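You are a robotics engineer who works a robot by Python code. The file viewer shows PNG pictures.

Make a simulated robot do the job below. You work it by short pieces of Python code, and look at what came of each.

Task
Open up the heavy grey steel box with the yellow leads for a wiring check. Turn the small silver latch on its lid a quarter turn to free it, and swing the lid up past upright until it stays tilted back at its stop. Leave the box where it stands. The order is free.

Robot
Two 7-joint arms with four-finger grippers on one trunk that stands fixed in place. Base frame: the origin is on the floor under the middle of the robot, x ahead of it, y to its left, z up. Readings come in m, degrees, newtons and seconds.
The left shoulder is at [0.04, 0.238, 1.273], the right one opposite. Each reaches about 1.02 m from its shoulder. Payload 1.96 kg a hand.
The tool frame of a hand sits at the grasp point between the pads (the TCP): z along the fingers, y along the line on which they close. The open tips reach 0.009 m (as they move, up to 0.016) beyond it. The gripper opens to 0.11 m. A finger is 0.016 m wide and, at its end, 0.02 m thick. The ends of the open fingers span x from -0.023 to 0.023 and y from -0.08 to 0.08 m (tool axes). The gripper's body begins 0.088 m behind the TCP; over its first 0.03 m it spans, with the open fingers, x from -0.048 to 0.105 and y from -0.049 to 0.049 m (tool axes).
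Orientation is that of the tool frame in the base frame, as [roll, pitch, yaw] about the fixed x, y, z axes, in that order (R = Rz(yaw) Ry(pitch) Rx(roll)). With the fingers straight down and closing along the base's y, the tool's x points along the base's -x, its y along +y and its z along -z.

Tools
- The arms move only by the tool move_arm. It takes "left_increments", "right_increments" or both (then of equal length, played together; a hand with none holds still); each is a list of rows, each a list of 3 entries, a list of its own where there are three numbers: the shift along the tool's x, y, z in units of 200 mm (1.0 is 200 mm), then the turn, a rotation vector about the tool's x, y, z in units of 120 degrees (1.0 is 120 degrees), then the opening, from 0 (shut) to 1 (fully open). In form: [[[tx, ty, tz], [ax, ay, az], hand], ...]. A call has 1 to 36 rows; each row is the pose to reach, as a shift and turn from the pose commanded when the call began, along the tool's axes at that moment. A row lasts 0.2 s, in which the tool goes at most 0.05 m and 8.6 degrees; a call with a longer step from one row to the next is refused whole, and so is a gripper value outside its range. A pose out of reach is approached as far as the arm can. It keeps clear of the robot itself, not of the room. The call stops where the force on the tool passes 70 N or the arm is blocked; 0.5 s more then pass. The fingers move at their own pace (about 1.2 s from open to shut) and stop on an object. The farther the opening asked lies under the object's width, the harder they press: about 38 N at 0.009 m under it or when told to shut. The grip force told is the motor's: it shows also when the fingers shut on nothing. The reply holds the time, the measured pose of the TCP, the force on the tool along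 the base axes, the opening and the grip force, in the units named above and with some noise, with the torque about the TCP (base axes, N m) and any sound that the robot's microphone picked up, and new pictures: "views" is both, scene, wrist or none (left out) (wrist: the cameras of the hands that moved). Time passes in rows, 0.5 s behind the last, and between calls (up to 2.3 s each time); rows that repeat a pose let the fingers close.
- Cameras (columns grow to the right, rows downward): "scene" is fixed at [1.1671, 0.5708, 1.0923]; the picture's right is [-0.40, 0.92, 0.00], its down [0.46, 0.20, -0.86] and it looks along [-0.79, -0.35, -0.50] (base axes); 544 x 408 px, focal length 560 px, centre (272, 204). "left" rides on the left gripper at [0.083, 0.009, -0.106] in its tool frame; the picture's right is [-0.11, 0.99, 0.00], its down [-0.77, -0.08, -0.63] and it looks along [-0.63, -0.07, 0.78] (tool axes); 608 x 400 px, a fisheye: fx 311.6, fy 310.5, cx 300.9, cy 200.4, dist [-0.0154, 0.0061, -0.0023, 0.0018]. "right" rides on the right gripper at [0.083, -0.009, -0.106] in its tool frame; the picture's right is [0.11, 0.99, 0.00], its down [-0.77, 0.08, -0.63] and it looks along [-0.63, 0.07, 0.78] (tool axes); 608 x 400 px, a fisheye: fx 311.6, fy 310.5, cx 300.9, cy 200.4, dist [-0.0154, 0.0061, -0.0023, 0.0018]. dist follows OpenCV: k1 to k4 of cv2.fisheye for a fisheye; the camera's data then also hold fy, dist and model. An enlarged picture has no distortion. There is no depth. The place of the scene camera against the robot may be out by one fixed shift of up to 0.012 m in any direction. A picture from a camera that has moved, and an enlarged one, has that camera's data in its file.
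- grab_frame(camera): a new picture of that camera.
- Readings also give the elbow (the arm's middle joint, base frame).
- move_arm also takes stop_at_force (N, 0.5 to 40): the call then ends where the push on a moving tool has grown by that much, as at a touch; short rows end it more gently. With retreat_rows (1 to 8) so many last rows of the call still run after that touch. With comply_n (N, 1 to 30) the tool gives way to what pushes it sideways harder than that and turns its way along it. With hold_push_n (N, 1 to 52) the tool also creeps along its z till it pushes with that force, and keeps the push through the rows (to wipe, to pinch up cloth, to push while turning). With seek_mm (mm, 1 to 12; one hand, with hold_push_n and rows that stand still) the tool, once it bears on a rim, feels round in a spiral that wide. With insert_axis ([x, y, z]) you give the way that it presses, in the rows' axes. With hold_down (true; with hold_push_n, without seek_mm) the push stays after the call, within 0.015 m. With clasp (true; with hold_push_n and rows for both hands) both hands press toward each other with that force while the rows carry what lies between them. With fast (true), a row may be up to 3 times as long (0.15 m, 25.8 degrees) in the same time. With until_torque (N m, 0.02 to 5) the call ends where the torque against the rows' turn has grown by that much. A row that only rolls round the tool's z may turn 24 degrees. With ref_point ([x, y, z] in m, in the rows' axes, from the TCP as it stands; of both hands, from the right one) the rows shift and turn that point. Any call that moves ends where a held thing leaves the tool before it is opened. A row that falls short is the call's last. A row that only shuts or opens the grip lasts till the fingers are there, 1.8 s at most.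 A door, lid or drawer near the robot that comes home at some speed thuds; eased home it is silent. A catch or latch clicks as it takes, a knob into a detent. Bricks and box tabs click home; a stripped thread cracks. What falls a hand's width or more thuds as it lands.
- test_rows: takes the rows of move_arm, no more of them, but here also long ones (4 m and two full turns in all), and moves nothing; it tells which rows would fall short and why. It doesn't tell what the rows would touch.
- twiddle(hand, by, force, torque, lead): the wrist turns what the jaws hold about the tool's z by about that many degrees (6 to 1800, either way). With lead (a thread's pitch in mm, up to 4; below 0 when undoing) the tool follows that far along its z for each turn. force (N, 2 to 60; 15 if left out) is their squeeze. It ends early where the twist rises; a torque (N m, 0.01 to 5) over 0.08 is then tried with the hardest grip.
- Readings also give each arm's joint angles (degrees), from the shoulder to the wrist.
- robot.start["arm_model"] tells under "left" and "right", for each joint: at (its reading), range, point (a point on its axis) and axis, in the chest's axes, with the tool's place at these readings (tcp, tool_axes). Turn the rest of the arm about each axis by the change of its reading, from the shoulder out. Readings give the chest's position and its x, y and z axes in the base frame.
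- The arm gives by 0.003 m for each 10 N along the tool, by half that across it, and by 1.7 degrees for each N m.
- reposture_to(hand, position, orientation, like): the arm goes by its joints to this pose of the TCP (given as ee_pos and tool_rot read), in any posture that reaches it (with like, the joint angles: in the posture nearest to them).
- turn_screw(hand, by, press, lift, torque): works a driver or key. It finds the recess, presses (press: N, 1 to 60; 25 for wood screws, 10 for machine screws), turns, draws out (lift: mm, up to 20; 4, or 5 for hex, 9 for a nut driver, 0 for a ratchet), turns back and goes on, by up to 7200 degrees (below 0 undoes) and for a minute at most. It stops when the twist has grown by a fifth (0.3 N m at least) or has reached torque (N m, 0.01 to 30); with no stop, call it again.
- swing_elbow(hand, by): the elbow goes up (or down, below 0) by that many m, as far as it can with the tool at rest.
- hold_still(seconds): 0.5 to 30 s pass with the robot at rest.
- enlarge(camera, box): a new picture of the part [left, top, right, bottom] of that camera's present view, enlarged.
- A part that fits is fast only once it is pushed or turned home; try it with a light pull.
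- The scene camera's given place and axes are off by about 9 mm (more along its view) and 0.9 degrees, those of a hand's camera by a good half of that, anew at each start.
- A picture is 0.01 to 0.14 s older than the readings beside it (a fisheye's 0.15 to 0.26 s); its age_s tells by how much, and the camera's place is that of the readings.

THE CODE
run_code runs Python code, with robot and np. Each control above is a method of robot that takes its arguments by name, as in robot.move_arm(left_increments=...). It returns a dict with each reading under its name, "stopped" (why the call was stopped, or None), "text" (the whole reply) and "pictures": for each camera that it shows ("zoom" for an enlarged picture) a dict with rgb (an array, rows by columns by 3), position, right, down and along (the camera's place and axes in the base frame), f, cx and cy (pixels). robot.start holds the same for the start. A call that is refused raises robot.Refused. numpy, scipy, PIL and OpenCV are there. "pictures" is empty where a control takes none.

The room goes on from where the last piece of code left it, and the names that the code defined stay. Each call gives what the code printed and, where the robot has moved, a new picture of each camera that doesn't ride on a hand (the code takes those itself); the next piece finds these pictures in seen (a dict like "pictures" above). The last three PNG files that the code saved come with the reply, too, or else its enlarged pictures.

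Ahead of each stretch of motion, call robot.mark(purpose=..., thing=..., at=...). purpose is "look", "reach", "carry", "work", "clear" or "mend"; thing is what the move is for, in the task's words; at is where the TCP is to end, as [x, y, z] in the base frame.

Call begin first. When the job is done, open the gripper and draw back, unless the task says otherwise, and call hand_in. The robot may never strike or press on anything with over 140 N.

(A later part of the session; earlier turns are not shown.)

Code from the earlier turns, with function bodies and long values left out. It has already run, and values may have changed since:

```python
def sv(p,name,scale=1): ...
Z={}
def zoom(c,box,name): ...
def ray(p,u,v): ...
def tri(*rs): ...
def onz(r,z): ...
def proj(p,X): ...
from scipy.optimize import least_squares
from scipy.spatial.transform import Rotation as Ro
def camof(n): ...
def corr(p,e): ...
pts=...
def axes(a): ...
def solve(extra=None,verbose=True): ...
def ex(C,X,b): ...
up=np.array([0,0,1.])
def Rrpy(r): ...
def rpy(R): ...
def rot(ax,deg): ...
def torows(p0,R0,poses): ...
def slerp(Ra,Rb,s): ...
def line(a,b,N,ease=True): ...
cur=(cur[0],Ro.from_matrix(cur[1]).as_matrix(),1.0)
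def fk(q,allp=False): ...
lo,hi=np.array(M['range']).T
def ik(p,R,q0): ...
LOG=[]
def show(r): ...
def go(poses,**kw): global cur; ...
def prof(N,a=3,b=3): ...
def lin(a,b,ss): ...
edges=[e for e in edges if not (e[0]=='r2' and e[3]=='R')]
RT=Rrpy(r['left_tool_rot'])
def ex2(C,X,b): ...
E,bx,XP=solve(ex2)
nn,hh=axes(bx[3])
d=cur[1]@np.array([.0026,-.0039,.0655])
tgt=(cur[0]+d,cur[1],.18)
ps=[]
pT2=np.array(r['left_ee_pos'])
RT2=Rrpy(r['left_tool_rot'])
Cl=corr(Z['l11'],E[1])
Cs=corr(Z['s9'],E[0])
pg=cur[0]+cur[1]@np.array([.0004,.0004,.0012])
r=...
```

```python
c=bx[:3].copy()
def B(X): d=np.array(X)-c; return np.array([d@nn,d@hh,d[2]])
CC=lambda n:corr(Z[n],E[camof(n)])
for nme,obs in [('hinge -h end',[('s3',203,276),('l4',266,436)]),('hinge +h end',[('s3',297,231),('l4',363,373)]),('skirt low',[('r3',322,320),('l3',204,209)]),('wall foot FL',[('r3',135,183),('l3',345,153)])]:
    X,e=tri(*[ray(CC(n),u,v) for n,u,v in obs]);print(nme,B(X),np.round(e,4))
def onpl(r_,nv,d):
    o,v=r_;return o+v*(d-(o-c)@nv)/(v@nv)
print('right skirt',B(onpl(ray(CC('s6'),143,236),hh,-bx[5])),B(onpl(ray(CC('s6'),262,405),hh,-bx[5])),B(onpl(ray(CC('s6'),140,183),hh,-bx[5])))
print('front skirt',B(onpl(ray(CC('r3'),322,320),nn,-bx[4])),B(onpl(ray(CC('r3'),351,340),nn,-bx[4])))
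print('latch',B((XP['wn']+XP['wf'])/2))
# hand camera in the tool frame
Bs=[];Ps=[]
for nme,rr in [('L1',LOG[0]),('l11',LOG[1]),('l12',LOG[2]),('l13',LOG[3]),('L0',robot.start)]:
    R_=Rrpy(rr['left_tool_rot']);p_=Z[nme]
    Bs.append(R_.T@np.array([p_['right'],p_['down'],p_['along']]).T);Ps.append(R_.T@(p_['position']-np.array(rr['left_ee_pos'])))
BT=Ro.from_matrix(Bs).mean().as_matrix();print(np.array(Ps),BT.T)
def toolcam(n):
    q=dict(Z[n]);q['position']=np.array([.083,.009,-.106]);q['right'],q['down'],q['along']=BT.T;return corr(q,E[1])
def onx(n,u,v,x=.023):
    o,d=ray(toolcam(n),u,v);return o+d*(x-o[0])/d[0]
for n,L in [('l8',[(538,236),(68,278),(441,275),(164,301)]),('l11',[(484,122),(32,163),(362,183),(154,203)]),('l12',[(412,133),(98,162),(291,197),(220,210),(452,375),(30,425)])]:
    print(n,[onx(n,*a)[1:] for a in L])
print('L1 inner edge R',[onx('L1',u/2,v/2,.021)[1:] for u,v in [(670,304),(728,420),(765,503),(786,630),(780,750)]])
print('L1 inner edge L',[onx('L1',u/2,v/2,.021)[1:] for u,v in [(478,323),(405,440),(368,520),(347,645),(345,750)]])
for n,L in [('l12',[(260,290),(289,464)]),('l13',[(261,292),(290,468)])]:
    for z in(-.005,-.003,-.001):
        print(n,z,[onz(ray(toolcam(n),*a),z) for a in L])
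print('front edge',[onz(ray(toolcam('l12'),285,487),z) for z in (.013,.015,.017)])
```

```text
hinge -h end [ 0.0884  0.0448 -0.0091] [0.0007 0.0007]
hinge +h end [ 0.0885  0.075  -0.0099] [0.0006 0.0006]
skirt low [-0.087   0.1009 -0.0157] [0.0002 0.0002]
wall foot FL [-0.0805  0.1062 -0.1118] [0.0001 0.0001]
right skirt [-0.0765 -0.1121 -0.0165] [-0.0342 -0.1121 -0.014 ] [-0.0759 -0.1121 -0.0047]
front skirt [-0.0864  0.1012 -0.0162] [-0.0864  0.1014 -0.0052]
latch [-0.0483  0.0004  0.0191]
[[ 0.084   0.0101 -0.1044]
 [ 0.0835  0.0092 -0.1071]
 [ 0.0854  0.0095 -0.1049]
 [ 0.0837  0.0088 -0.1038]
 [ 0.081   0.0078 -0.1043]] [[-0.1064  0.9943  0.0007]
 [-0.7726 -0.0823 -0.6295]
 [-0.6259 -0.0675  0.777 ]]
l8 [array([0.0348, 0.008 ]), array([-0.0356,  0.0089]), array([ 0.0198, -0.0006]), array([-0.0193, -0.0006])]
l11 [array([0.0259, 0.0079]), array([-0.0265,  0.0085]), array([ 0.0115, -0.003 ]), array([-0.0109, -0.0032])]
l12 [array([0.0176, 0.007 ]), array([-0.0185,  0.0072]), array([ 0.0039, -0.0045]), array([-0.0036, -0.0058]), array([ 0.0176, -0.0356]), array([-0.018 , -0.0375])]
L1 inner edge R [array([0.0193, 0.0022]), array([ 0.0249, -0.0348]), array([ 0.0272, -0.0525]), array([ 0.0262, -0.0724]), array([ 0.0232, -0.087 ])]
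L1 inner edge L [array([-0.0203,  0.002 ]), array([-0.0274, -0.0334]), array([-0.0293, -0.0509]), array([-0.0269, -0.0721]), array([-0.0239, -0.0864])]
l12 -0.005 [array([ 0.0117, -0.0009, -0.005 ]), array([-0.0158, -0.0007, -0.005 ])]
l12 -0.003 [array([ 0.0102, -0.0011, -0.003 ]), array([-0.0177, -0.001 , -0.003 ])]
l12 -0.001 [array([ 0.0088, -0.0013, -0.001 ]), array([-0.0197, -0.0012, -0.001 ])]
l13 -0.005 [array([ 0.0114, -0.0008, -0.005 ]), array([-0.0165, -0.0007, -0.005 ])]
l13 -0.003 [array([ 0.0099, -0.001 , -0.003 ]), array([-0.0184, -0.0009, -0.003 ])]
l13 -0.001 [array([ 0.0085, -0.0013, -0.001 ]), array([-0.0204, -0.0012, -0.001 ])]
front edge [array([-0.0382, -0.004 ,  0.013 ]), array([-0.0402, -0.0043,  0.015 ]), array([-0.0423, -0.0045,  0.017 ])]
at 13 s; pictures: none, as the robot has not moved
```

```python
from scipy.interpolate import PchipInterpolator as Pc
c=np.array([0.6433,0.3923,0.5342])
Rt=np.array([hh,nn,-up]).T;print(np.linalg.det(Rt),rpy(Rt))
def Wd(n,h,z): return c+n*nn+h*hh+z*up
def pose(n,h,z,t,w): return (Wd(n,h,z),rot(hh,-t)@Rt,w/.11)
HN,HZ=.0884,-.0093
def lidpt(n,z,th):
    a=np.radians(th);dn,dz=n-HN,z-HZ
    return np.array([HN+dn*np.cos(a)+dz*np.sin(a),HZ-dn*np.sin(a)+dz*np.cos(a)])
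def tl(y,z,t):
    a=np.radians(t);return np.array([y*np.cos(a)+z*np.sin(a),y*np.sin(a)-z*np.cos(a)])
b0=B(cur[0]);print(b0)
K=np.array([[b0[0],b0[1],b0[2],0,.018],[-.050,.002,.034,4,.028],[-.073,.028,.041,22,.04],[-.090,.054,.022,41,.045],[-.086,.06,-.001,50,.045]])
sp=Pc([0,2,5,8,11],K)
path=[pose(*sp(i)) for i in range(1,12)]
for i in range(12):
    n_,h_,z_,t_,w_=sp(i);print(i,sp(i),np.r_[n_,z_]+tl(-w_/2,.005,t_),np.r_[n_,z_]+tl(-w_/2-.017,.011,t_),np.r_[n_,z_]+tl(w_/2,.005,t_))
sw=[pose(-.072,.06,-.001,50,.045)]
for th in range(10,121,10):
    n_,z_=lidpt(-.066,-.002,th);sw.append(pose(n_,.06,z_,np.interp(th,[0,25,60,120],[50,50,32,12]),.03))
print(robot.test_rows(left_increments=torows(cur[0],cur[1],path+sw))['text'])
qq=np.array(r['left_joint angles'])
for p,R,_ in path+sw:
    qq,e=ik(p,R,qq);print(np.round(qq),round(e,2))
```

```text
1.0 [180.      0.    143.937]
[-0.0468  0.0001  0.0151]
0 [-0.0468  0.0001  0.0151  0.      0.018 ] [-0.0558  0.0101] [-0.0728  0.0041] [-0.0378  0.0101]
1 [-0.0478  0.0006  0.0267  1.3742  0.0232] [-0.0593  0.0214] [-0.0761  0.015 ] [-0.036   0.0219]
2 [-0.05   0.002  0.034  4.     0.028] [-0.0636  0.028 ] [-0.0802  0.0209] [-0.0357  0.03  ]
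3 [-0.0556  0.0075  0.0375  8.5876  0.0326] [-0.071   0.0302] [-0.0869  0.0217] [-0.0388  0.035 ]
4 [-0.0647  0.0178  0.0401 15.2398  0.0368] [-0.0812  0.0304] [-0.096   0.0201] [-0.0456  0.0401]
5 [-0.073  0.028  0.041 22.     0.04 ] [-0.0897  0.0289] [-0.1032  0.0169] [-0.0526  0.0439]
6 [-0.0803  0.0379  0.0376 28.7599  0.0423] [-0.0965  0.023 ] [-0.1085  0.0096] [-0.0593  0.0434]
7 [-0.087   0.0477  0.03   35.6339  0.0442] [-0.1021  0.0131] [-0.1124 -0.0017] [-0.0662  0.0388]
8 [-0.09   0.054  0.022 41.     0.045] [-0.1037  0.0035] [-0.1126 -0.0122] [-0.0697  0.033 ]
9 [-0.0899  0.057   0.0148 44.8466  0.045 ] [-0.1023 -0.0046] [-0.1101 -0.0208] [-0.0704  0.0271]
10 [-0.0888  0.0592  0.0071 47.9788  0.045 ] [-0.1002 -0.0129] [-0.1071 -0.0296] [-0.07    0.0205]
11 [-0.086  0.06  -0.001 50.     0.045] [-0.0966 -0.0214] [-0.103  -0.0383] [-0.0677  0.013 ]
left hand would fall short: row 6, 7, 8, 9, 10, 11, 12, 13, 14, 15, 16, 17, 24 (row 6: the arm would meet the robot's body; short by 0.012 m and 6.0 degrees; no clear posture reaches the last pose from here)
[ 46. -10.  79.  42. 104.  70.  88.] 0.0
[ 46. -13.  79.  48. 104.  69.  86.] 0.0
[ 44. -17.  78.  55. 107.  65.  85.] 0.0
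[ 41. -21.  76.  63. 111.  58.  85.] 0.0
[ 32. -23.  62.  68. 117.  57.  91.] 0.01
[ 24. -23.  52.  71. 119.  53. 100.] 0.0
[ 19. -23.  47.  71. 117.  45. 111.] 0.0
[ 17. -23.  46.  69. 111.  38. 123.] 0.0
[ 16. -22.  45.  66. 104.  33. 134.] 0.01
[ 15. -21.  43.  63.  95.  31. 146.] 0.01
[ 14. -19.  40.  60.  88.  32. 156.] 0.01
[ 16. -18.  40.  58.  89.  32. 155.] 0.0
[ 16. -19.  41.  64.  97.  32. 144.] 0.01
[ 15. -20.  41.  69. 103.  35. 135.] 0.01
[ 16. -20.  40.  74. 112.  41. 122.] 0.01
[ 18. -18.  39.  78. 119.  51. 109.] 0.0
[ 21. -16.  40.  79. 123.  61. 100.] 0.0
[ 25. -13.  41.  78. 124.  70.  93.] 0.0
[ 28. -10.  42.  75. 124.  75.  89.] 0.0
[ 32.  -7.  43.  70. 124.  79.  87.] 0.0
[ 36.  -2.  44.  63. 125.  80.  86.] 0.0
[ 40.   2.  45.  53. 126.  80.  87.] 0.0
[ 45.   8.  46.  39. 127.  76.  90.] 0.01
[ 54.  18.  45.  10. 127.  63. 102.] 6.86
at 13 s; pictures: scene
```

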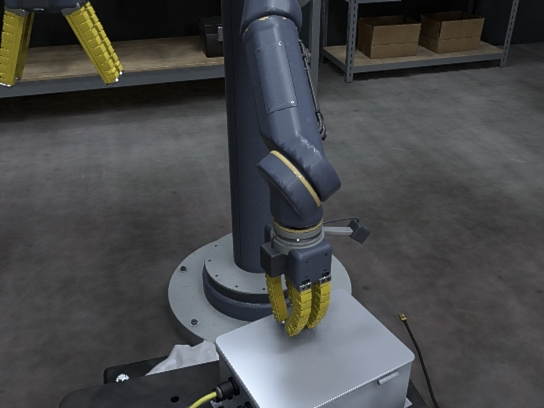

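```python
def ikq3(p,R,q0,q3):
    lo2=lo.copy();hi2=hi.copy();lo2[6]=-400;hi2[6]=400;lo2[1]=-60
    def f(q):
        a,B_=fk(q);return np.r_[(a-p)*1000,np.degrees(Ro.from_matrix(B_.T@R).as_rotvec())*5,(q[2]-q3),(q-q0)*.005]
    s=least_squares(f,q0,bounds=(lo2,hi2));return s.x,np.linalg.norm(s.fun[:6])
q0=np.array(r['left_joint angles'])
print('now')
qq=q0.copy()
for q3 in range(80,-61,-20):
    qq,e=ikq3(cur[0],cur[1],qq,q3);print(np.round(qq),fk(qq,True)[2][3])
for h_,t_ in [(.06,50),(.06,42),(.03,45)]:
    print(h_,t_)
    p,R,_=pose(-.075,h_,-.001,t_,.045);qq=np.array([16,-18,40,58,89,32,155.])
    for q3 in range(45,-46,-15):
        qq,e=ikq3(p,R,qq,q3);print(np.round(qq),fk(qq,True)[2][3])
```

```text
now
[ 47.  -7.  80.  36. 102.  68.  92.] [0.3656 0.2186 0.9723]
[ 41.  -5.  60.  36. 117.  75.  95.] [0.3456 0.2291 0.9515]
[ 37.  -1.  40.  36. 131.  80.  99.] [0.3277 0.2492 0.9355]
[ 34.   4.  20.  36. 147.  83. 106.] [0.3146 0.2767 0.9266]
[ 33.   9.   0.  36. 164.  83. 113.] [0.308  0.3074 0.9263]
[ 33.   9.  -2.  38. 164.  84. 115.] [0.3041 0.3082 0.9234]
[ 32.  10.  -5.  39. 164.  85. 116.] [0.3008 0.3094 0.9212]
[ 32.  10.  -7.  41. 164.  86. 118.] [0.2979 0.3107 0.9194]
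0.06 50
[ 17. -20.  45.  58.  86.  29. 156.] [0.1859 0.1124 0.8734]
[ 13. -14.  30.  58.  94.  38. 156.] [0.1636 0.1445 0.8574]
[ 10.  -8.  15.  58. 101.  48. 158.] [0.1485 0.1847 0.8462]
[  9.  -1.   0.  58. 108.  57. 161.] [0.1433 0.2299 0.8416]
[ 10.   6. -15.  58. 115.  66. 165.] [0.1488 0.2753 0.8445]
[ 13.  12. -30.  58. 122.  73. 170.] [0.1643 0.316  0.8543]
[ 17.  17. -45.  58. 130.  79. 176.] [0.1871 0.3488 0.8693]
0.06 42
[ 18. -19.  45.  62. 108.  35. 131.] [0.1917 0.114  0.8751]
[ 13. -14.  30.  62. 111.  44. 136.] [0.1676 0.1489 0.8576]
[ 10.  -7.  15.  62. 116.  53. 142.] [0.1512 0.1928 0.846 ]
[  9.   0.   0.  62. 121.  61. 148.] [0.1453 0.2421 0.8421]
[ 10.   8. -15.  62. 127.  69. 155.] [0.1511 0.2913 0.8468]
[ 13.  15. -30.  62. 134.  74. 163.] [0.1673 0.3349 0.8591]
[ 18.  20. -45.  62. 141.  78. 170.] [0.1911 0.3695 0.877 ]
0.03 45
[ 20. -19.  45.  56.  93.  33. 146.] [0.2102 0.1148 0.8824]
[ 16. -14.  30.  56. 100.  42. 148.] [0.19   0.1452 0.866 ]
[ 14.  -8.  15.  56. 107.  51. 151.] [0.1766 0.1831 0.8546]
[ 13.  -2.   0.  56. 114.  59. 155.] [0.172  0.2255 0.8497]
[ 14.   5. -15.  56. 121.  67. 160.] [0.1772 0.2682 0.8522]
[ 16.  11. -30.  56. 129.  73. 166.] [0.1913 0.3069 0.8616]
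[ 20.  16. -45.  56. 137.  77. 173.] [0.2124 0.3382 0.8766]
at 13 s; pictures: none, as the robot has not moved
```

```python
A1=pose(-.056,.008,.045,8,.045)
A2=pose(-.090,.06,.001,48,.045)
qa,_=ik(A1[0],A1[1],q0);qb,e=ikq3(A2[0],A2[1],np.array([10,-4,8,62,115,55,148.]),0);print(qa,qb,e)
for s in np.linspace(0,1,11):
    p,R=fk(qa+(qb-qa)*s)
    T=[B(p+R@np.array([x,y,z])) for y,z in[(-.0225,.005),(-.04,.011),(.0225,.005),(.04,.011)] for x in(-.023,.023)]
    T=[min(T[i],T[i+1],key=lambda a:a[2])[[0,2]] for i in(0,2,4,6)]
    print(round(s,1),B(p),np.round(np.degrees(Ro.from_matrix(Rt.T@R).as_rotvec())),*T)
```

```text
[ 44.1761 -17.2152  77.6536  56.9147 106.6363  67.047   83.2757] [  7.7355  -1.8378   0.0003  61.6869 110.3092  59.0881 156.7717] 0.00012774842384800594
0.0 [-0.056  0.008  0.045] [-8.  0. -0.] [-0.0776  0.0369] [-0.0941  0.0285] [-0.033   0.0432] [-0.0149  0.0397]
0.1 [-0.0304  0.0334  0.0472] [-13.   4.  -3.] [-0.0499  0.0359] [-0.0656  0.026 ] [-0.0062  0.0463] [0.0122 0.0445]
0.2 [-0.0099  0.0528  0.0508] [-19.   6.  -5.] [-0.0274  0.0367] [-0.042   0.0254] [0.0151 0.0513] [0.0335 0.0513]
0.3 [0.0048 0.0663 0.0545] [-24.   8.  -6.] [-0.0106  0.038 ] [-0.0241  0.0254] [0.0303 0.0566] [0.0485 0.0584]
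0.4 [0.0135 0.0742 0.057 ] [-29.   9.  -7.] [-0.0002  0.0387] [-0.0125  0.0249] [0.0388 0.061 ] [0.0568 0.0645]
0.5 [0.0154 0.077  0.0572] [-34.   9.  -7.] [0.0033 0.0376] [-0.0078  0.0228] [0.0403 0.0631] [0.0579 0.0681]
0.6 [0.0101 0.0759 0.0541] [-39.   9.  -6.] [-0.0008  0.0337] [-0.0108  0.0181] [0.0342 0.0619] [0.0514 0.0683]
0.7 [-0.0027  0.0721  0.0472] [-42.   8.  -5.] [-0.013   0.0263] [-0.0219  0.0101] [0.0202 0.0567] [0.037  0.0641]
0.8 [-0.0236  0.067   0.0359] [-45.   6.  -4.] [-0.0337  0.015 ] [-0.0418 -0.0016] [-0.002  0.047] [0.0145 0.0552]
0.9 [-0.0526  0.0624  0.0204] [-47.   3.  -2.] [-0.0631 -0.0002] [-0.0706 -0.0171] [-0.0325  0.0328] [-0.0162  0.0415]
1.0 [-0.09   0.06   0.001] [-48.  -0.   0.] [-0.1013 -0.0191] [-0.1086 -0.0361] [-0.0712  0.0144] [-0.0551  0.0234]
at 13 s; pictures: none, as the robot has not moved
```

```python
robot.mark(purpose='clear',thing='small silver latch',at=list(map(float,path[2][0])))
r=go([(cur[0],cur[1],.018/.11)]+path[:3])
q1=np.array(r['left_joint angles'])
qq=q1.copy()
for q3 in (60,40,25,15,5):
    qq,e=ikq3(cur[0],cur[1],qq,q3);el=fk(qq,True)[2][3];print(np.round(qq),el)
    if q3==15: by=el[2]-fk(q1,True)[2][3][2]
print(by)
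zoom('left',[200,80,400,280],'l14')
if r['stopped'] is None:
    robot.mark(purpose='reach',thing='lid',at=list(map(float,path[-1][0])))
    r=robot.swing_elbow(hand='left',by=float(by));show(r)
    print(robot.test_rows(left_increments=torows(cur[0],cur[1],path[3:]+sw))['text'])
```

```text
stopped: None
clock 15.0
left_ee_pos [0.6051, 0.3513, 0.5713]
left_tool_rot [171.6, 0.2, 143.9]
left_contact_force [-0.2, 0.3, -0.3]
left_wrist_torque [-0.03, 0.03, 0.03]
left_grip_width 0.0332
left_grip_force 3.9
left_joint angles [45.0, -16.9, 80.6, 55.3, 105.8, 63.8, 84.1]
left_elbow [0.3489, 0.142, 0.971]
left joints allow a turn about the tool's z of [10.0, -90.0]
["left joints allow a turn about the tool's z of: [10.0, -90.0]"]
[ 37. -14.  60.  55. 115.  74.  89.] [0.3156 0.1575 0.9348]
[ 31.  -9.  40.  55. 126.  82.  95.] [0.2855 0.1911 0.9065]
[ 27.  -3.  25.  55. 136.  86. 102.] [0.2677 0.2262 0.8924]
[ 25.   1.  15.  55. 143.  88. 107.] [0.2592 0.253  0.8876]
[ 25.   5.   5.  55. 150.  89. 112.] [0.254  0.2812 0.8868]
-0.08325494257526522
l14 (608, 608, 3) {'position': array([0.5343, 0.3951, 0.6767]), 'right': array([0.6643, 0.7332, 0.1454]), 'down': array([ 0.5195, -0.5926,  0.6154]), 'along': array([ 0.5374, -0.3333, -0.7746]), 'f': 862.4, 'cx': 306.9, 'cy': 370.1, 'age_s': 0.192}
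stopped: None
clock 15.4
left_ee_pos [0.6051, 0.3512, 0.5712]
left_tool_rot [171.6, 0.1, 143.9]
left_contact_force [0.1, -0.8, -0.9]
left_wrist_torque [-0.01, -0.01, 0.06]
left_grip_width 0.0332
left_grip_force 3.9
left_joint angles [45.0, -16.8, 80.5, 55.1, 105.6, 63.9, 84.3]
left_elbow [0.3515, 0.141, 0.9727]
left hand out of reach, approached as far as the arm can row 1
['left hand out of reach, approached as far as the arm can: row 1']
left hand would fall short: row 3, 4, 5, 6, 7, 8, 9, 10, 11, 12, 13, 14, 21 (row 3: the arm would meet the robot's body; short by 0.012 m and 6.0 degrees; no clear posture reaches the last pose from here)
at 15 s; pictures: scene, l14.png
```

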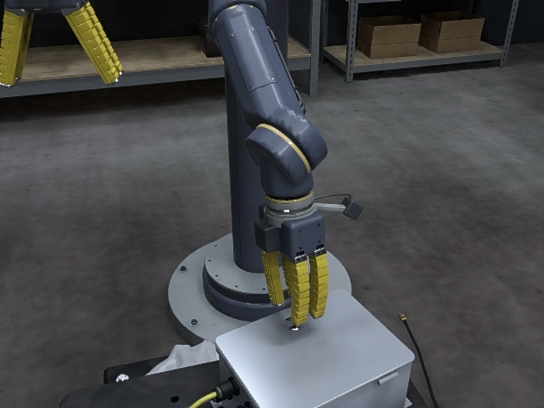

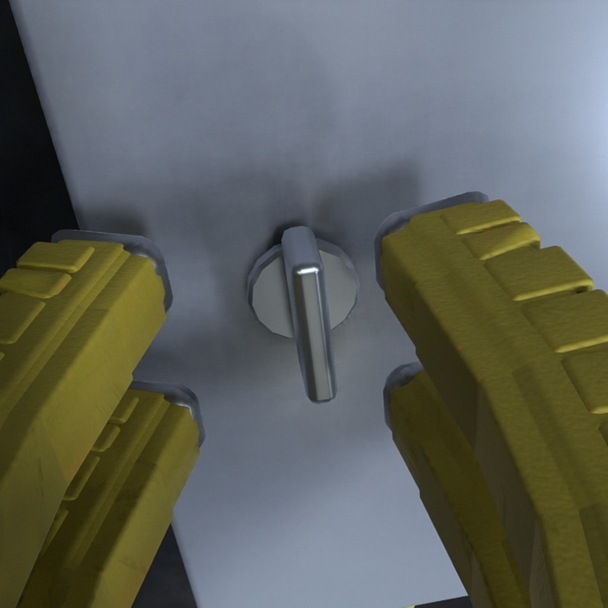

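```python
qa=np.array(r['left_joint angles'])
for A2,q3 in [(pose(-.095,.06,.045,42,.033),5),(pose(-.095,.06,.04,40,.033),12)]:
    qb,e=ikq3(A2[0],A2[1],np.array([10,-4,8,62,115,55,148.]),q3);print(qa,qb,e)
    for s in [0,.03,.06,.1,.15,.2,.3,.4,.5,.6,.7,.8,.9,.95,1]:
        p,R=fk(qa+(qb-qa)*s)
        T=[B(p+R@np.array([x,y,z])) for y,z in[(-.0165,.005),(-.034,.011),(.0165,.005),(.034,.011)] for x in(-.023,.023)]
        T=[min(T[i],T[i+1],key=lambda a:a[2])[[0,2]] for i in(0,2,4,6)]
        print(round(s,2),B(p),np.round(np.degrees(Ro.from_matrix(Rt.T@R).as_rotvec())),*T)
# rows-only alternatives: lower first, then tilt
for K2 in ([[-.056,.0075,.0375,8.6,.033],[-.085,.0,.025,14,.05],[-.10,-.0,.01,28,.05],[-.09,0,0,45,.045]],
           [[-.056,.0075,.0375,8.6,.033],[-.075,.06,.03,12,.05],[-.09,.08,.015,28,.05],[-.086,.08,0,45,.045]]):
    s2=Pc([0,3,6,9],np.array(K2));print(robot.test_rows(left_increments=torows(cur[0],cur[1],[pose(*s2(i)) for i in range(1,10)]))['text'])
```

```text
[ 45.  -16.8  80.5  55.1 105.6  63.9  84.3] [  5.6453  -4.2685   5.0002  75.3319 119.1664  66.9316 136.2252] 0.00027302263879167357
0 [-0.0554  0.0071  0.0374] [-8. -0.  0.] [-0.0709  0.03  ] [-0.0874  0.0215] [-0.0383  0.0349] [-0.0201  0.0315]
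0.03 [-0.0474  0.0178  0.0378] [-10.   1.  -1.] [-0.0625  0.0297] [-0.0787  0.0208] [-0.03    0.0354] [-0.0117  0.0324]
0.06 [-0.0399  0.0279  0.0386] [-11.   2.  -2.] [-0.0544  0.0297] [-0.0704  0.0205] [-0.022   0.0362] [-0.0037  0.0337]
0.1 [-0.0304  0.0404  0.0401] [-13.   3.  -3.] [-0.0442  0.0303] [-0.0599  0.0205] [-0.0121  0.0378] [0.0063 0.036 ]
0.15 [-0.0197  0.0544  0.0426] [-15.   5.  -4.] [-0.0325  0.0318] [-0.0478  0.0213] [-0.0008  0.0406] [0.0176 0.0396]
0.2 [-0.0101  0.0664  0.0458] [-18.   6.  -5.] [-0.0221  0.0339] [-0.0369  0.0228] [0.0092 0.0441] [0.0276 0.0439]
0.3 [0.0048 0.0848 0.0529] [-23.   8.  -6.] [-0.0056  0.0394] [-0.0194  0.0271] [0.0247 0.0523] [0.0431 0.0536]
0.4 [0.0138 0.0957 0.0601] [-27.   9.  -7.] [0.0048 0.0453] [-0.008  0.032] [0.034  0.0606] [0.0521 0.0634]
0.5 [0.0161 0.0996 0.0659] [-31.   9.  -7.] [0.0081 0.0503] [-0.0036  0.0361] [0.0361 0.0677] [0.054  0.0719]
0.6 [0.011  0.0976 0.0692] [-35.   8.  -6.] [0.0037 0.0532] [-0.0071  0.0382] [0.0305 0.0723] [0.0481 0.0776]
0.7 [-0.0022  0.091   0.069 ] [-38.   7.  -5.] [-0.0092  0.0529] [-0.0192  0.0374] [0.0166 0.0734] [0.034  0.0796]
0.8 [-0.024   0.0813  0.0649] [-40.   5.  -4.] [-0.0312  0.049 ] [-0.0406  0.0331] [-0.0061  0.0705] [0.011  0.0773]
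0.9 [-0.0548  0.0703  0.0568] [-42.   3.  -2.] [-0.0627  0.0414] [-0.0718  0.0252] [-0.0381  0.0634] [-0.0211  0.0705]
0.95 [-0.0737  0.0649  0.0513] [-42.   1.  -1.] [-0.0821  0.0362] [-0.0911  0.02  ] [-0.0576  0.0583] [-0.0406  0.0655]
1 [-0.095  0.06   0.045] [-42.  -0.  -0.] [-0.1039  0.0302] [-0.1129  0.0141] [-0.0794  0.0523] [-0.0624  0.0596]
[ 45.  -16.8  80.5  55.1 105.6  63.9  84.3] [  6.7679  -8.0606  11.9998  74.7971 119.6818  63.4538 131.1199] 0.0003071434076862936
0 [-0.0554  0.0071  0.0374] [-8. -0.  0.] [-0.0709  0.03  ] [-0.0874  0.0215] [-0.0383  0.0349] [-0.0201  0.0315]
0.03 [-0.0491  0.0169  0.0371] [-10.   1.  -1.] [-0.0642  0.0291] [-0.0805  0.0202] [-0.0317  0.0346] [-0.0134  0.0316]
0.06 [-0.0432  0.0261  0.0371] [-11.   2.  -1.] [-0.0578  0.0283] [-0.0739  0.0191] [-0.0254  0.0346] [-0.0071  0.0321]
0.1 [-0.0357  0.0376  0.0375] [-13.   3.  -2.] [-0.0498  0.0279] [-0.0655  0.0182] [-0.0176  0.0352] [0.0008 0.0332]
0.15 [-0.0273  0.0504  0.0386] [-15.   4.  -3.] [-0.0405  0.028 ] [-0.0559  0.0177] [-0.0087  0.0365] [0.0097 0.0352]
0.2 [-0.0198  0.0617  0.0402] [-17.   5.  -4.] [-0.0323  0.0287] [-0.0473  0.0178] [-0.0008  0.0384] [0.0176 0.0379]
0.3 [-0.0082  0.0792  0.0444] [-21.   7.  -5.] [-0.0193  0.0314] [-0.0334  0.0194] [0.0113 0.0435] [0.0297 0.0444]
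0.4 [-0.0014  0.0903  0.0491] [-25.   8.  -5.] [-0.0114  0.0348] [-0.0246  0.0219] [0.0183 0.0492] [0.0365 0.0514]
0.5 [-0.0001  0.0952  0.053 ] [-29.   8.  -5.] [-0.0091  0.038 ] [-0.0214  0.0242] [0.0195 0.0543] [0.0376 0.0578]
0.6 [-0.0049  0.0947  0.0555] [-33.   8.  -5.] [-0.0132  0.04  ] [-0.0247  0.0254] [0.0144 0.058 ] [0.0322 0.0625]
0.7 [-0.0163  0.0898  0.0557] [-36.   7.  -4.] [-0.0243  0.04  ] [-0.035   0.0249] [0.0024 0.0594] [0.02   0.0648]
0.8 [-0.0348  0.0814  0.0532] [-38.   5.  -3.] [-0.043   0.0377] [-0.0531  0.0222] [-0.017  0.058] [0.0005 0.0641]
0.9 [-0.061   0.071   0.0479] [-39.   3.  -2.] [-0.0696  0.0328] [-0.0793  0.0171] [-0.0441  0.0538] [-0.0268  0.0603]
0.95 [-0.077   0.0655  0.0443] [-40.   1.  -1.] [-0.086   0.0295] [-0.0956  0.0137] [-0.0606  0.0506] [-0.0433  0.0572]
1 [-0.095  0.06   0.04 ] [-40.   0.  -0.] [-0.1044  0.0256] [-0.114   0.0097] [-0.0791  0.0468] [-0.0619  0.0534]
left hand would fall short: row 7, 8, 9 (row 7: the arm would meet the robot's body; short by 0.003 m and 4.0 degrees; another posture of the arm reaches the last pose)
left hand would fall short: row 6, 7, 8, 9 (row 6: the arm would meet the robot's body; short by 0.007 m and 6.0 degrees; another posture of the arm reaches the last pose)
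at 15 s; pictures: scene
```

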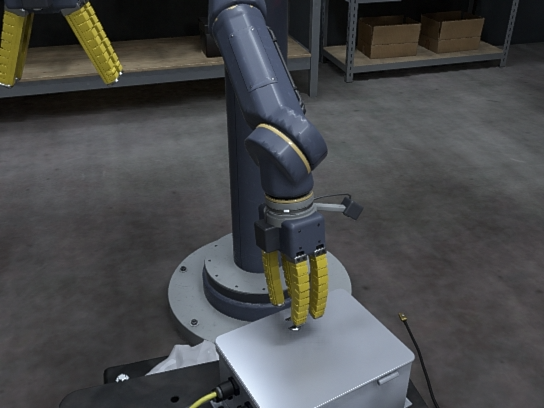

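```python
import re
def probe(tg,N=12):
    ps=lin(cur,tg,np.arange(1,N+1)/N)
    t=robot.test_rows(left_increments=torows(cur[0],cur[1],ps))['text']
    m=re.search(r'row (\d+)',t);k=int(m.group(1)) if m else N
    qq=qa.copy()
    for p,R,_ in ps[:k]: qq,e=ik(p,R,qq)
    print(B(tg[0]),k if m else 'ok',np.round(qq,1),t[t.find('('):][:110] if m else '')
for a in [(-.056,.0075,.15,8.6),(-.056,.12,.0375,8.6),(-.16,.0075,.0375,8.6),(-.056,.0075,.0375,40),(-.045,.05,.07,8.6),(-.056,.06,.07,8.6),(-.056,.06,.06,15),(-.03,.08,.08,12),(-.1,.06,-.03,40),(0,.15,.03,50)]:
    probe(pose(*a,.033))
```

```text
[-0.056   0.0075  0.15  ] ok [ 43.2 -23.   65.7  76.8 104.8  87.9  71.2] 
[-0.056   0.12    0.0375] ok [ 40.4 -18.2  83.9  72.7 115.7  69.8  63.3] 
[-0.16    0.0075  0.0375] ok [ 24.3 -23.   45.4  71.7 119.2  81.4  90.8] 
[-0.056   0.0075  0.0375] 11 [ 28.8 -23.   57.5  61.9 106.6  37.9 117. ] (row 11: the arm would meet the robot's body; short by 0.0 m and 5.0 degrees; another posture of the arm reach
[-0.045  0.05   0.07 ] ok [ 45.4 -19.1  82.   67.9 108.   70.2  71.5] 
[-0.056  0.06   0.07 ] ok [ 44.6 -20.6  82.4  71.3 109.2  70.8  69.1] 
[-0.056  0.06   0.06 ] ok [ 41.8 -22.6  80.5  72.3 113.9  62.1  73.1] 
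[-0.03  0.08  0.08] ok [ 44.2 -19.4  81.9  73.3 111.9  69.3  66.8] 
[-0.1   0.06 -0.03] 8 [ 28.9 -23.   65.7  61.5 115.   38.4 104.5] (row 8: the arm would meet the robot's body; short by 0.008 m and 3.0 degrees; another posture of the arm reac
[0.   0.15 0.03] 8 [ 31.7 -21.8  74.5  70.4 128.9  33.6  84.4] (row 8: the arm would meet the robot's body; short by 0.012 m and 3.0 degrees; another posture of the arm reac
at 15 s; pictures: scene
```

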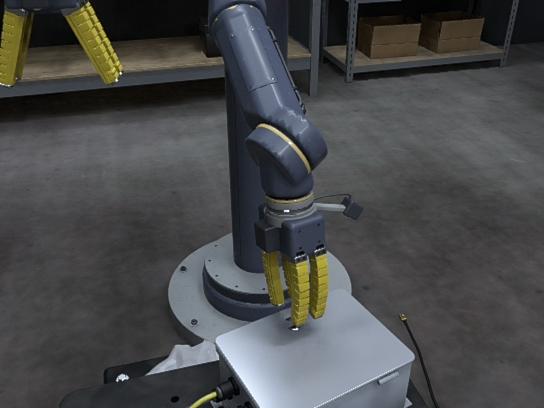

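```python
probe((cur[0],cur[1]@rot([0,0,1],60),.3))
def route(K2,ts):
    s2=Pc(ts,np.array(K2));ps=[pose(*s2(i)) for i in range(1,ts[-1]+1)]
    t=robot.test_rows(left_increments=torows(cur[0],cur[1],ps))['text'];print(K2[1:],ts,t);return ps
k0=[-.0556,.0075,.0375,8.6,.033];k9=[-.086,.06,0,45,.045]
route([k0,k9],[0,36])
route([k0,[-.13,.03,.04,9,.04],k9],[0,6,16])
route([k0,[-.16,.0075,.0375,9,.04],k9],[0,8,20])
route([k0,[-.12,.04,.08,12,.04],k9],[0,6,16])
route([k0,[-.18,.04,.10,9,.04],k9],[0,10,24]);
```

```text
[-0.0556  0.0075  0.0375] ok [ 42.2 -16.3  73.7  55.3 108.8  67.1  25.7] 
[[-0.086, 0.06, 0, 45, 0.045]] [0, 36] left hand would fall short: row 24, 25, 26, 27, 28, 29, 30, 31, 32, 33, 34, 35, 36 (row 24: the arm would meet the robot's body; short by 0.004 m and 2.0 degrees; another posture of the arm reaches the last pose)
[[-0.13, 0.03, 0.04, 9, 0.04], [-0.086, 0.06, 0, 45, 0.045]] [0, 6, 16] left hand would fall short: row 11, 12, 13, 14, 15, 16 (row 11: the arm would meet the robot's body; short by 0.006 m and 4.0 degrees; another posture of the arm reaches the last pose)
[[-0.16, 0.0075, 0.0375, 9, 0.04], [-0.086, 0.06, 0, 45, 0.045]] [0, 8, 20] left hand would fall short: row 13, 14, 15, 16, 17, 18, 19, 20 (row 13: the arm would meet the robot's body; short by 0.006 m and 3.0 degrees; another posture of the arm reaches the last pose)
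[[-0.12, 0.04, 0.08, 12, 0.04], [-0.086, 0.06, 0, 45, 0.045]] [0, 6, 16] left hand would fall short: row 11, 12, 13, 14, 15, 16 (row 11: the arm would meet the robot's body; short by 0.007 m and 3.0 degrees; another posture of the arm reaches the last pose)
[[-0.18, 0.04, 0.1, 9, 0.04], [-0.086, 0.06, 0, 45, 0.045]] [0, 10, 24] left hand would fall short: row 14, 15, 16, 17, 18, 19, 20, 21, 22, 23, 24 (row 14: the arm would meet the robot's body; short by 0.005 m and 2.0 degrees; another posture of the arm reaches the last pose)
at 15 s; pictures: scene
```

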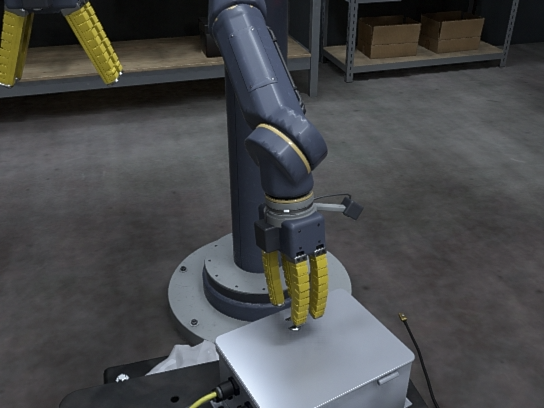

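```python
A1=pose(-.058,.022,.066,9,.045)
A2=pose(-.108,.06,.05,45,.045)
qa1,_=ik(A1[0],A1[1],qa);qb,e=ikq3(A2[0],A2[1],np.array([10,-4,8,62,115,55,148.]),0);print(qa1,qb,e)
low=[]
for s in np.linspace(0,1,21):
    p,R=fk(qa1+(qb-qa1)*s)
    low.append(min(B(p+R@np.array([x,y,z]))[2] for y,z in[(-.0225,.005),(-.04,.011),(.0225,.005),(.04,.011)] for x in(-.023,.023)))
print(np.array(low))
robot.mark(purpose='reach',thing='lid',at=list(map(float,A2[0])))
r=go(lin(cur,A1,[.5,1]))
try:
    r=robot.reposture_to(hand='left',position=list(map(float,A2[0])),orientation=list(map(float,rpy(A2[1]))),like=list(map(float,qb)));show(r)
    if r['stopped'] is None: cur=A2
    print(B(r['left_ee_pos']))
except robot.Refused as ex_: print('refused',ex_)
Z['L2']=robot.grab_frame(camera='left')['pictures']['left'];sv(Z['L2'],'L2.png',2)
```

```text
[ 45.5808 -20.3734  81.0587  65.0856 106.4824  67.893   76.8042] [  3.9106  -2.9239   0.0004  76.6016 115.645   68.9005 141.3967] 0.000232974464051458
[0.0489 0.0493 0.0506 0.0525 0.0547 0.0572 0.0597 0.062  0.064  0.0654
 0.066  0.0658 0.0646 0.0624 0.0589 0.0543 0.0484 0.0414 0.0332 0.024
 0.0139]
stopped: None
clock 17.5
left_ee_pos [0.5905, 0.3576, 0.601]
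left_tool_rot [171.1, -0.1, 143.7]
left_contact_force [0.7, -0.2, -0.4]
left_wrist_torque [0.04, 0.01, -0.01]
left_grip_width 0.0458
left_grip_force 3.5
left_joint angles [64.2, -16.8, 121.5, 65.0, 91.2, 42.7, 71.7]
left_elbow [0.4206, 0.1376, 1.0695]
left joints allow a turn about the tool's z of [240.0, -100.0]
["left joints allow a turn about the tool's z of: [240.0, -100.0]"]
stopped: None
clock 22.0
left_ee_pos [0.5303, 0.3407, 0.5837]
left_tool_rot [134.9, 0.0, 144.3]
left_contact_force [0.2, 0.1, -0.3]
left_wrist_torque [0.03, 0.01, -0.03]
left_grip_width 0.0458
left_grip_force 3.2
left_joint angles [4.0, -4.5, 2.4, 76.3, 114.6, 67.4, 140.7]
left_elbow [0.1046, 0.2072, 0.8349]
[]
[-0.1082  0.061   0.0495]
at 22 s; pictures: scene, L2.png
```

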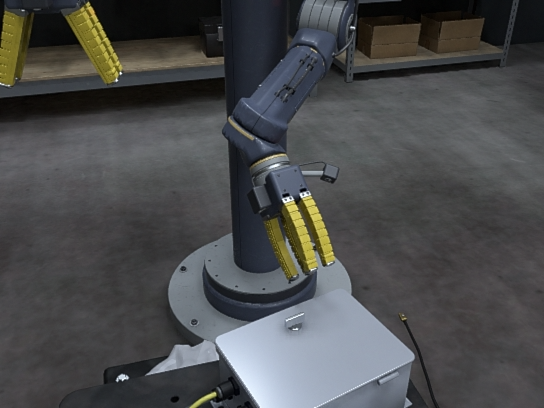

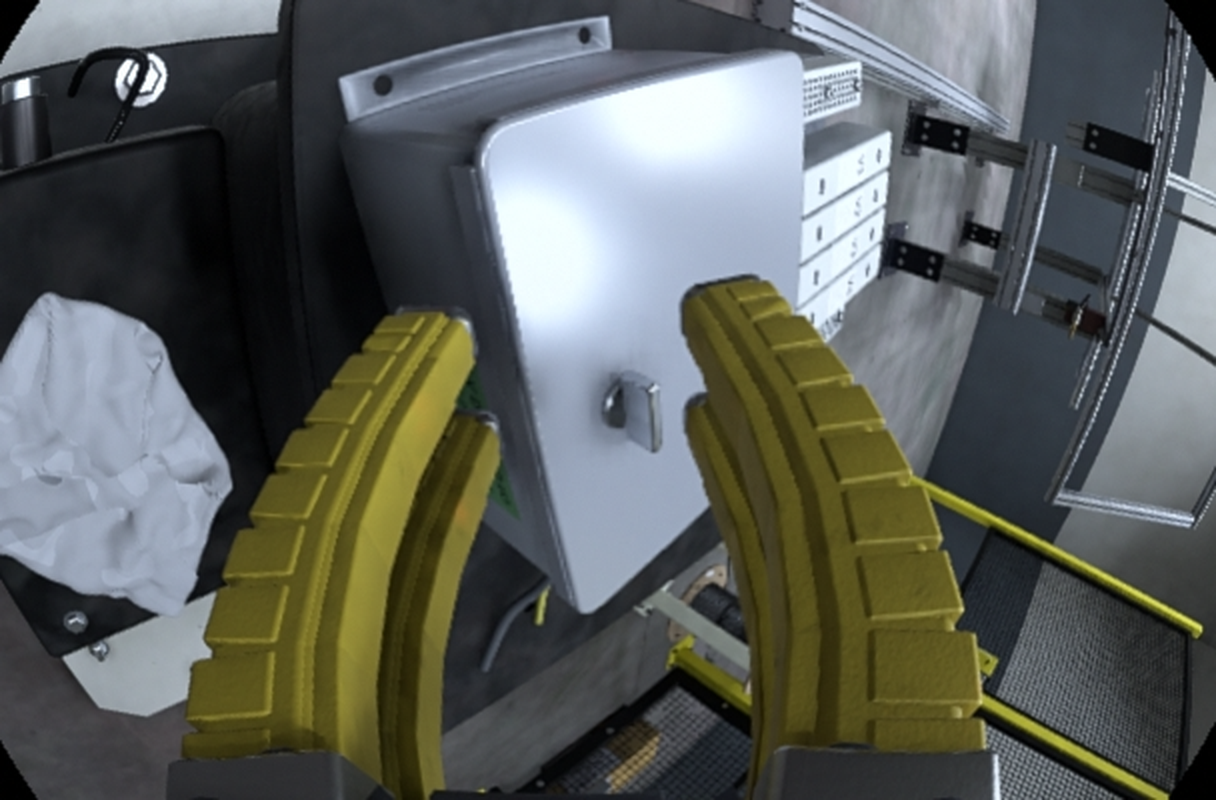

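```python
T0=48
H0=pose(-.084,.06,-.001,T0,.045)
sw=[pose(-.072,.06,-.001,T0,.045)]
for th in range(5,116,5):
    n_,z_=lidpt(-.066,-.002,th);sw.append(pose(n_,.06,z_,np.interp(th,[0,25,60,115],[T0,T0,32,17]),.03))
print(robot.test_rows(left_increments=torows(cur[0],cur[1],lin(cur,H0,[.3,.7,1])+sw))['text'])
zoom('left',[205,45,275,115],'l15')
zoom('scene',[265,298,325,343],'s11')
Cl=corr(Z['l15'],E[1])
for a in [(-.0864,.101,-.0155),(-.0864,.101,-.004),(-.0864,.101,0)]:print(proj(Cl,Wd(*a)))
```

```text
every row is in reach
l15 (608, 608, 3) {'position': array([0.4237, 0.3321, 0.6641]), 'right': array([0.4971, 0.5067, 0.7043]), 'down': array([ 0.3334, -0.861 ,  0.3841]), 'along': array([ 0.801 ,  0.0439, -0.597 ]), 'f': 2116.5, 'cx': 765.7, 'cy': 1207.3, 'age_s': 0.184}
s11 (408, 544, 3) {'position': array([1.1671, 0.5708, 1.0923]), 'right': array([-0.4017,  0.9158,  0.    ]), 'down': array([ 0.4609,  0.2022, -0.8641]), 'along': array([-0.7913, -0.3471, -0.5033]), 'f': 5081.7, 'cx': 63.5, 'cy': -852.3, 'age_s': 0.107}
[274.0759 314.2089]
[364.2831 334.276 ]
[397.5681 341.6804]
at 22 s; pictures: scene, l15.png, s11.png
```

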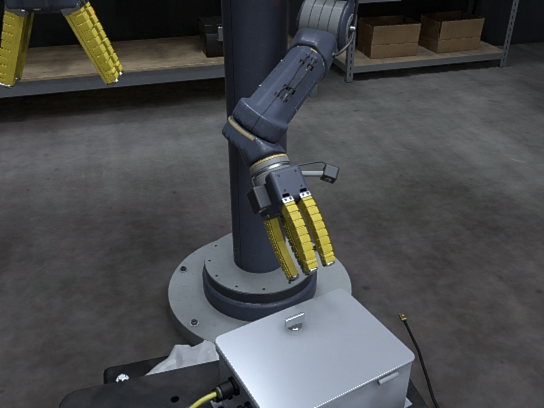

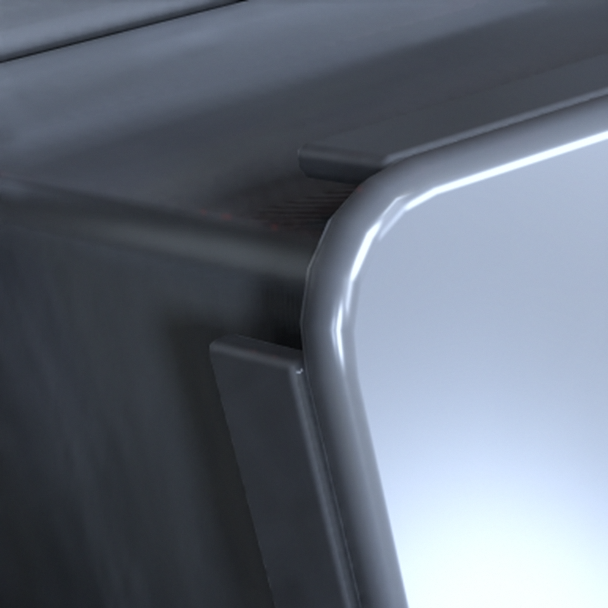

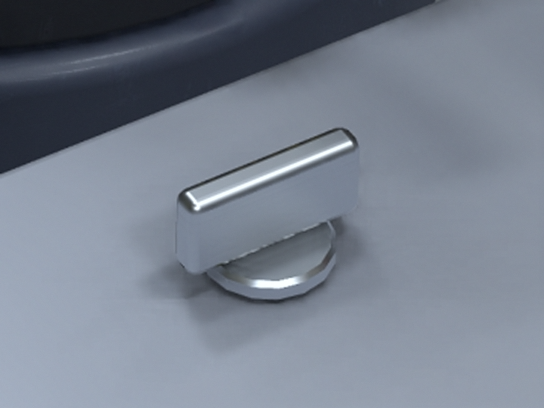

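```python
zoom('left',[255,165,375,315],'l16')
zoom('left',[160,0,410,110],'l17')
print(RT.T@np.zeros(3), cur[1].T@(Z['L2']['position']-cur[0]), Rrpy(r['left_tool_rot']).T@(Z['L2']['position']-np.array(r['left_ee_pos'])))
```

```text
l16 (608, 608, 3) {'position': array([0.4237, 0.3321, 0.6641]), 'right': array([0.4971, 0.5067, 0.7043]), 'down': array([ 0.3334, -0.861 ,  0.3841]), 'along': array([ 0.801 ,  0.0439, -0.597 ]), 'f': 1185.4, 'cx': 245.0, 'cy': 138.6, 'age_s': 0.184}
l17 (608, 608, 3) {'position': array([0.4237, 0.3321, 0.6641]), 'right': array([0.4971, 0.5067, 0.7043]), 'down': array([ 0.3334, -0.861 ,  0.3841]), 'along': array([ 0.801 ,  0.0439, -0.597 ]), 'f': 596.9, 'cx': 348.3, 'cy': 642.1, 'age_s': 0.184}
[0. 0. 0.] [ 0.0821  0.007  -0.106 ] [ 0.0815  0.0081 -0.1058]
at 22 s; pictures: l16.png, l17.png
```

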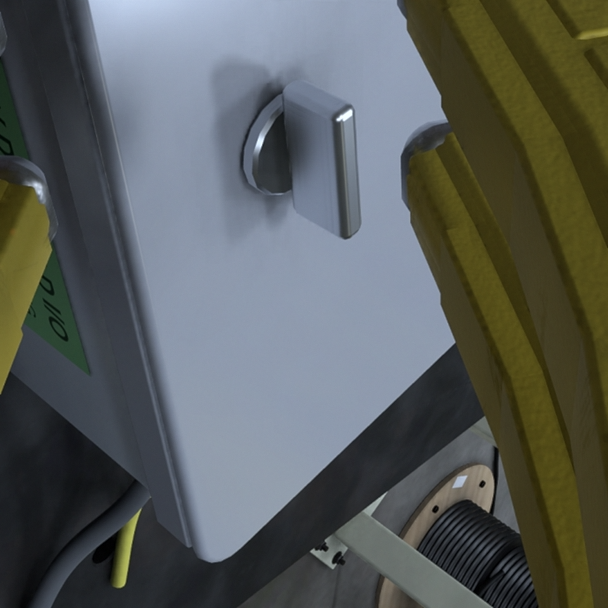

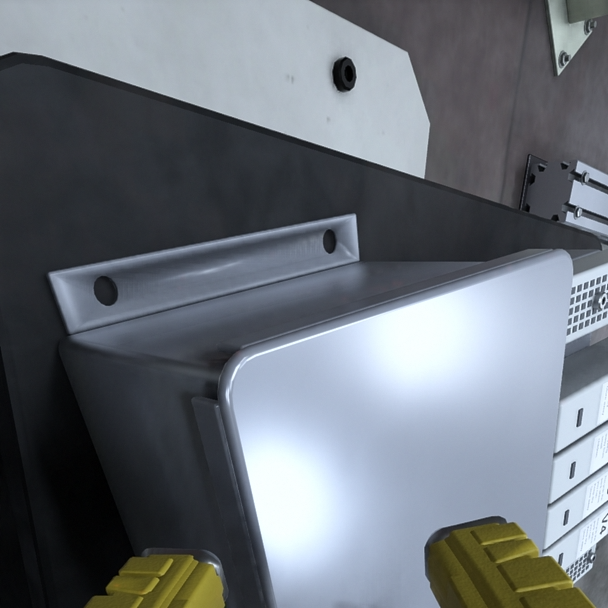

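```python
# one group per hand pose; base pose = measured TCP with the nominal mount, averaged with the picture's own
grp={0:(['L0','l1','l2','l3','l4','l5','l6'],robot.start),1:(['L1','l7','l8','l9','l10'],LOG[0]),2:(['l11'],LOG[1]),3:(['l12'],LOG[2]),4:(['l13'],LOG[3]),5:(['l14'],LOG[4]),6:(['L2','l15','l16','l17'],r)}
def basecam(n,rr):
    q=dict(Z[n]);R_=Rrpy(rr['left_tool_rot'])
    q['position']=.7*(np.array(rr['left_ee_pos'])+R_@[.083,.009,-.106])+.3*Z[n]['position']
    q['right'],q['down'],q['along']=Ro.from_matrix([R_@BT,np.array([q['right'],q['down'],q['along']]).T]).mean().as_matrix().T
    return q
pts2={k:list(v) for k,v in pts.items() if k[:2] not in('fo','fi')}
pts2['wn']+=[('l11',293,444),('l12',289,464)];pts2['wf']+=[('l11',265,268),('l12',260,290)]
pts2['w+']=[('l13',261,292),('l14',308,274),('l16',347,113),('s11',346,133)]
pts2['w-']=[('l13',290,468),('l14',322,398),('l16',353,231),('s11',190,198)]
pts2['flFL']+=[('l17',48,273)];pts2['flBL']+=[('l17',355,214)]
pts2['sk+']=[('r3',322,320),('l3',204,209),('l15',211,346)]
pts2['yel']+=[('l16',118,584)]
def ba():
    ZB=dict(Z);gi={}
    for k,(ns,rr) in grp.items():
        for n in ns: ZB[n]=basecam(n,rr);gi[n]=k
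    names=list(pts2);G=len(grp)
    X0=[tri(*[ray(Z[n],u,v) for n,u,v in pts2[k]])[0] for k in names]
    used={o[0] for k in names for o in pts2[k]}|{e[0] for e in edges}|{'s1'}
    x0=np.r_[np.zeros(18),bx,np.zeros(6*G),np.ravel(X0)]
    def cams(x,ns):
        E_=x[:18].reshape(3,6);D=x[24:24+6*G].reshape(G,6)
        return {n:corr(ZB[n],E_[camof(n)]+(D[gi[n]] if n in gi else 0)) for n in ns}
    def f(x):
        E_=x[:18].reshape(3,6);b=x[18:24];D=x[24:24+6*G].reshape(G,6);X=dict(zip(names,x[24+6*G:].reshape(-1,3)));C=cams(x,used);r_=[]
        for k in names:
            for n,u,v in pts2[k]:
                dist=np.linalg.norm(X[k]-C[n]['position'])
                r_+=list((proj(C[n],X[k])-[u,v])/max(.7,C[n]['f']/1000,C[n]['f']*.0003/dist))
        n2,h2=axes(b[3])
        for n,u,v,e,dz in edges:
            q=onz(ray(C[n],u,v),b[2]-dz)-b[:3]
            r_.append({'F':-q@n2-b[4],'B':q@n2-b[4],'L':q@h2-b[5],'R':-q@h2-b[5]}[e]/.0007)
        r_+=list((X['wn']+X['wf']-X['w+']-X['w-'])/2/.0003)
        r_+=[(X['wn'][2]-X['wf'][2])/.0005,(X['flFL'][2]-X['flBL'][2])/.0007,((X['wn']+X['wf'])/2-b[:3])@h2/.0005,(X['loop'][2]-.003)/.005]
        r_+=list(E_[0,:3]/.009)+list(E_[0,3:]/np.radians(.6))
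        for i in (1,2): r_+=list(E_[i,:3]/.0033)+list(E_[i,3:]/np.radians(.33))
        r_+=list(D[:,:3].ravel()/.0006)+list(D[:,3:].ravel()/np.radians(.12))+ex(C,X,b)
        return np.array(r_)
    s=least_squares(f,x0,x_scale=.01,loss='soft_l1',f_scale=2);x=s.x
    print(s.cost,len(s.fun),x[:18].reshape(3,6),x[24:24+6*G].reshape(G,6),sep='\n');print('box',x[18:24],B(x[18:21]),np.sqrt(np.diag(np.linalg.inv(s.jac.T@s.jac)))[18:24])
    X=dict(zip(names,x[24+6*G:].reshape(-1,3)))
    for k in X:print(k,B(X[k]))
    return x,X,cams(x,list(Z))
xb,X2,C2=ba()
for obs in [[('s3',203,276),('l4',266,436)],[('s3',297,231),('l4',363,373)]]:
    X,e=tri(*[ray(C2[n],u,v) for n,u,v in obs]);print('hinge',B(X),e)
d1=X2['wf']-X2['wn'];d2=X2['w+']-X2['w-'];print(np.degrees(np.arctan2(d2[1],d2[0])-np.arctan2(d1[1],d1[0])))
```

```text
23.442089736266148
207
[[-0.0017  0.0021 -0.0159 -0.0093 -0.0101 -0.0002]
 [ 0.0037 -0.0046 -0.0014  0.0024  0.0048 -0.0004]
 [ 0.0004 -0.0025  0.0015 -0.0006  0.0014  0.0023]]
[[ 0.0002 -0.0001  0.0001  0.0007  0.002  -0.0009]
 [ 0.     -0.0001 -0.0001 -0.     -0.0001  0.0007]
 [ 0.0002  0.0011 -0.0001 -0.0017  0.0003 -0.    ]
 [-0.0001 -0.0009 -0.0001  0.0011 -0.0001  0.0001]
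 [-0.      0.0001 -0.0001 -0.0003 -0.0002  0.0002]
 [-0.0007 -0.0005 -0.0001  0.0008 -0.0011 -0.0001]
 [ 0.0003  0.0003  0.0003 -0.0004 -0.0001  0.0002]]
box [0.6439 0.3928 0.5313 0.9437 0.0871 0.1134] [ 0.0007 -0.0002 -0.0029] [0.0006 0.0005 0.0011 0.0029 0.0003 0.0004]
flFL [-0.0757  0.1279 -0.1154]
flBL [ 0.0785  0.1281 -0.1152]
grey [-0.1151 -0.2757 -0.1112]
yel [-0.057  -0.2747 -0.1132]
hA [-0.1099 -0.0737 -0.1194]
hB [-0.1074 -0.1731 -0.1199]
wn [-0.0623 -0.0001  0.0155]
wf [-0.0334 -0.0001  0.0159]
loop [ 0.7372 -0.7621 -0.5329]
wph [-0.4054 -0.4995 -0.5094]
hC [-0.0564 -0.2537 -0.1153]
gold [-0.4023  0.5907 -0.5275]
w+ [-0.0478  0.0144  0.0159]
w- [-0.0478 -0.0146  0.0154]
sk+ [-0.0873  0.1016 -0.019 ]
hinge [ 0.0897  0.0453 -0.0123] [0.0006513137696192762, 0.0006513137696193775]
hinge [ 0.0896  0.0757 -0.013 ] [0.0005633458012446304, 0.0005633458012444578]
89.99209155136141
at 22 s; pictures: none, as the robot has not moved
```

```python
E=xb[:18].reshape(3,6);bx=xb[18:24];c=bx[:3].copy();nn,hh=axes(bx[3]);Rt=np.array([hh,nn,-up]).T
HN,HZ=.089,-.0097
print([onx('l8',*a,x=.0225)[1:] for a in [(538,236),(68,278),(441,275),(164,301),(432,270),(172,296)]])
b0=B(cur[0])
sp=Pc([0,2,4],np.array([[*b0,45,.045],[-.098,.06,.016,47,.045],[-.086,.06,.0015,T0,.045]]))
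robot.mark(purpose='reach',thing='lid',at=list(map(float,Wd(-.075,.06,.0015))))
r=go([pose(*sp(i)) for i in (1,2,3,4)])
if r['stopped'] is None and np.linalg.norm(r['left_contact_force'])<2.5:
    r=go([pose(n_,.06,.0015,T0,.045) for n_ in (-.083,-.080,-.078,-.0765,-.075,-.0735,-.072,-.0705)],stop_at_force=2.5)
print(B(r['left_ee_pos']))
zoom('left',[180,70,340,230],'l18')
zoom('right',[440,110,520,190],'r4')
zoom('scene',[270,255,370,330],'s12')
```

```text
[array([0.0372, 0.0156]), array([-0.0363,  0.0164]), array([0.0216, 0.0067]), array([-0.0193,  0.0065]), array([0.0205, 0.0084]), array([-0.0183,  0.0078])]
stopped: None
clock 23.2
left_ee_pos [0.5451, 0.3591, 0.5328]
left_tool_rot [132.1, 0.1, 144.2]
left_contact_force [0.4, -0.5, -0.9]
left_wrist_torque [0.01, -0.02, -0.01]
left_grip_width 0.0458
left_grip_force 3.3
left_joint angles [8.4, -2.6, 2.1, 60.3, 109.4, 57.2, 157.3]
left_elbow [0.1387, 0.2201, 0.8398]
left joints allow a turn about the tool's z of [360.0, -10.0]
["left joints allow a turn about the tool's z of: [360.0, -10.0]"]
stopped: stopped in row 7 (left hand): the force on the tool changed by as much as was asked; the commanded pose now lies on the row's line, as far along as the tool got
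clock 25.0
left_ee_pos [0.5495, 0.3673, 0.5323]
left_tool_rot [132.1, 0.0, 144.2]
left_contact_force [-0.1, -0.7, -0.4]
left_wrist_torque [0.0, 0.05, 0.0]
left_grip_width 0.0458
left_grip_force 3.1
left_joint angles [9.2, -2.0, 2.6, 59.4, 110.2, 56.6, 156.9]
left_elbow [0.1437, 0.2229, 0.8416]
left joints allow a turn about the tool's z of [360.0, -10.0]
["left joints allow a turn about the tool's z of: [360.0, -10.0]", "stopped in row 7 (left hand): the force on the tool changed by as much as was asked; the commanded pose now lies on the row's line, as far along as the tool got"]
[-0.076   0.0615  0.001 ]
l18 (608, 608, 3) {'position': array([0.4415, 0.3554, 0.6091]), 'right': array([0.4757, 0.4779, 0.7385]), 'down': array([ 0.3207, -0.876 ,  0.3602]), 'along': array([ 0.819 ,  0.0654, -0.5701]), 'f': 1054.9, 'cx': 464.6, 'cy': 501.3, 'age_s': 0.186}
r4 (608, 608, 3) {'position': array([ 0.5382, -0.0469,  0.9624]), 'right': array([-0.5505,  0.8349,  0.0013]), 'down': array([0.6481, 0.4265, 0.6309]), 'along': array([ 0.5261,  0.3481, -0.7759]), 'f': 1485.7, 'cx': -713.7, 'cy': 604.1, 'age_s': 0.175}
s12 (408, 544, 3) {'position': array([1.1671, 0.5708, 1.0923]), 'right': array([-0.4017,  0.9158,  0.    ]), 'down': array([ 0.4609,  0.2022, -0.8641]), 'along': array([-0.7913, -0.3471, -0.5033]), 'f': 3049.0, 'cx': 10.9, 'cy': -277.4, 'age_s': 0.11}
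at 25 s; pictures: scene, l18.png, r4.png, s12.png
```

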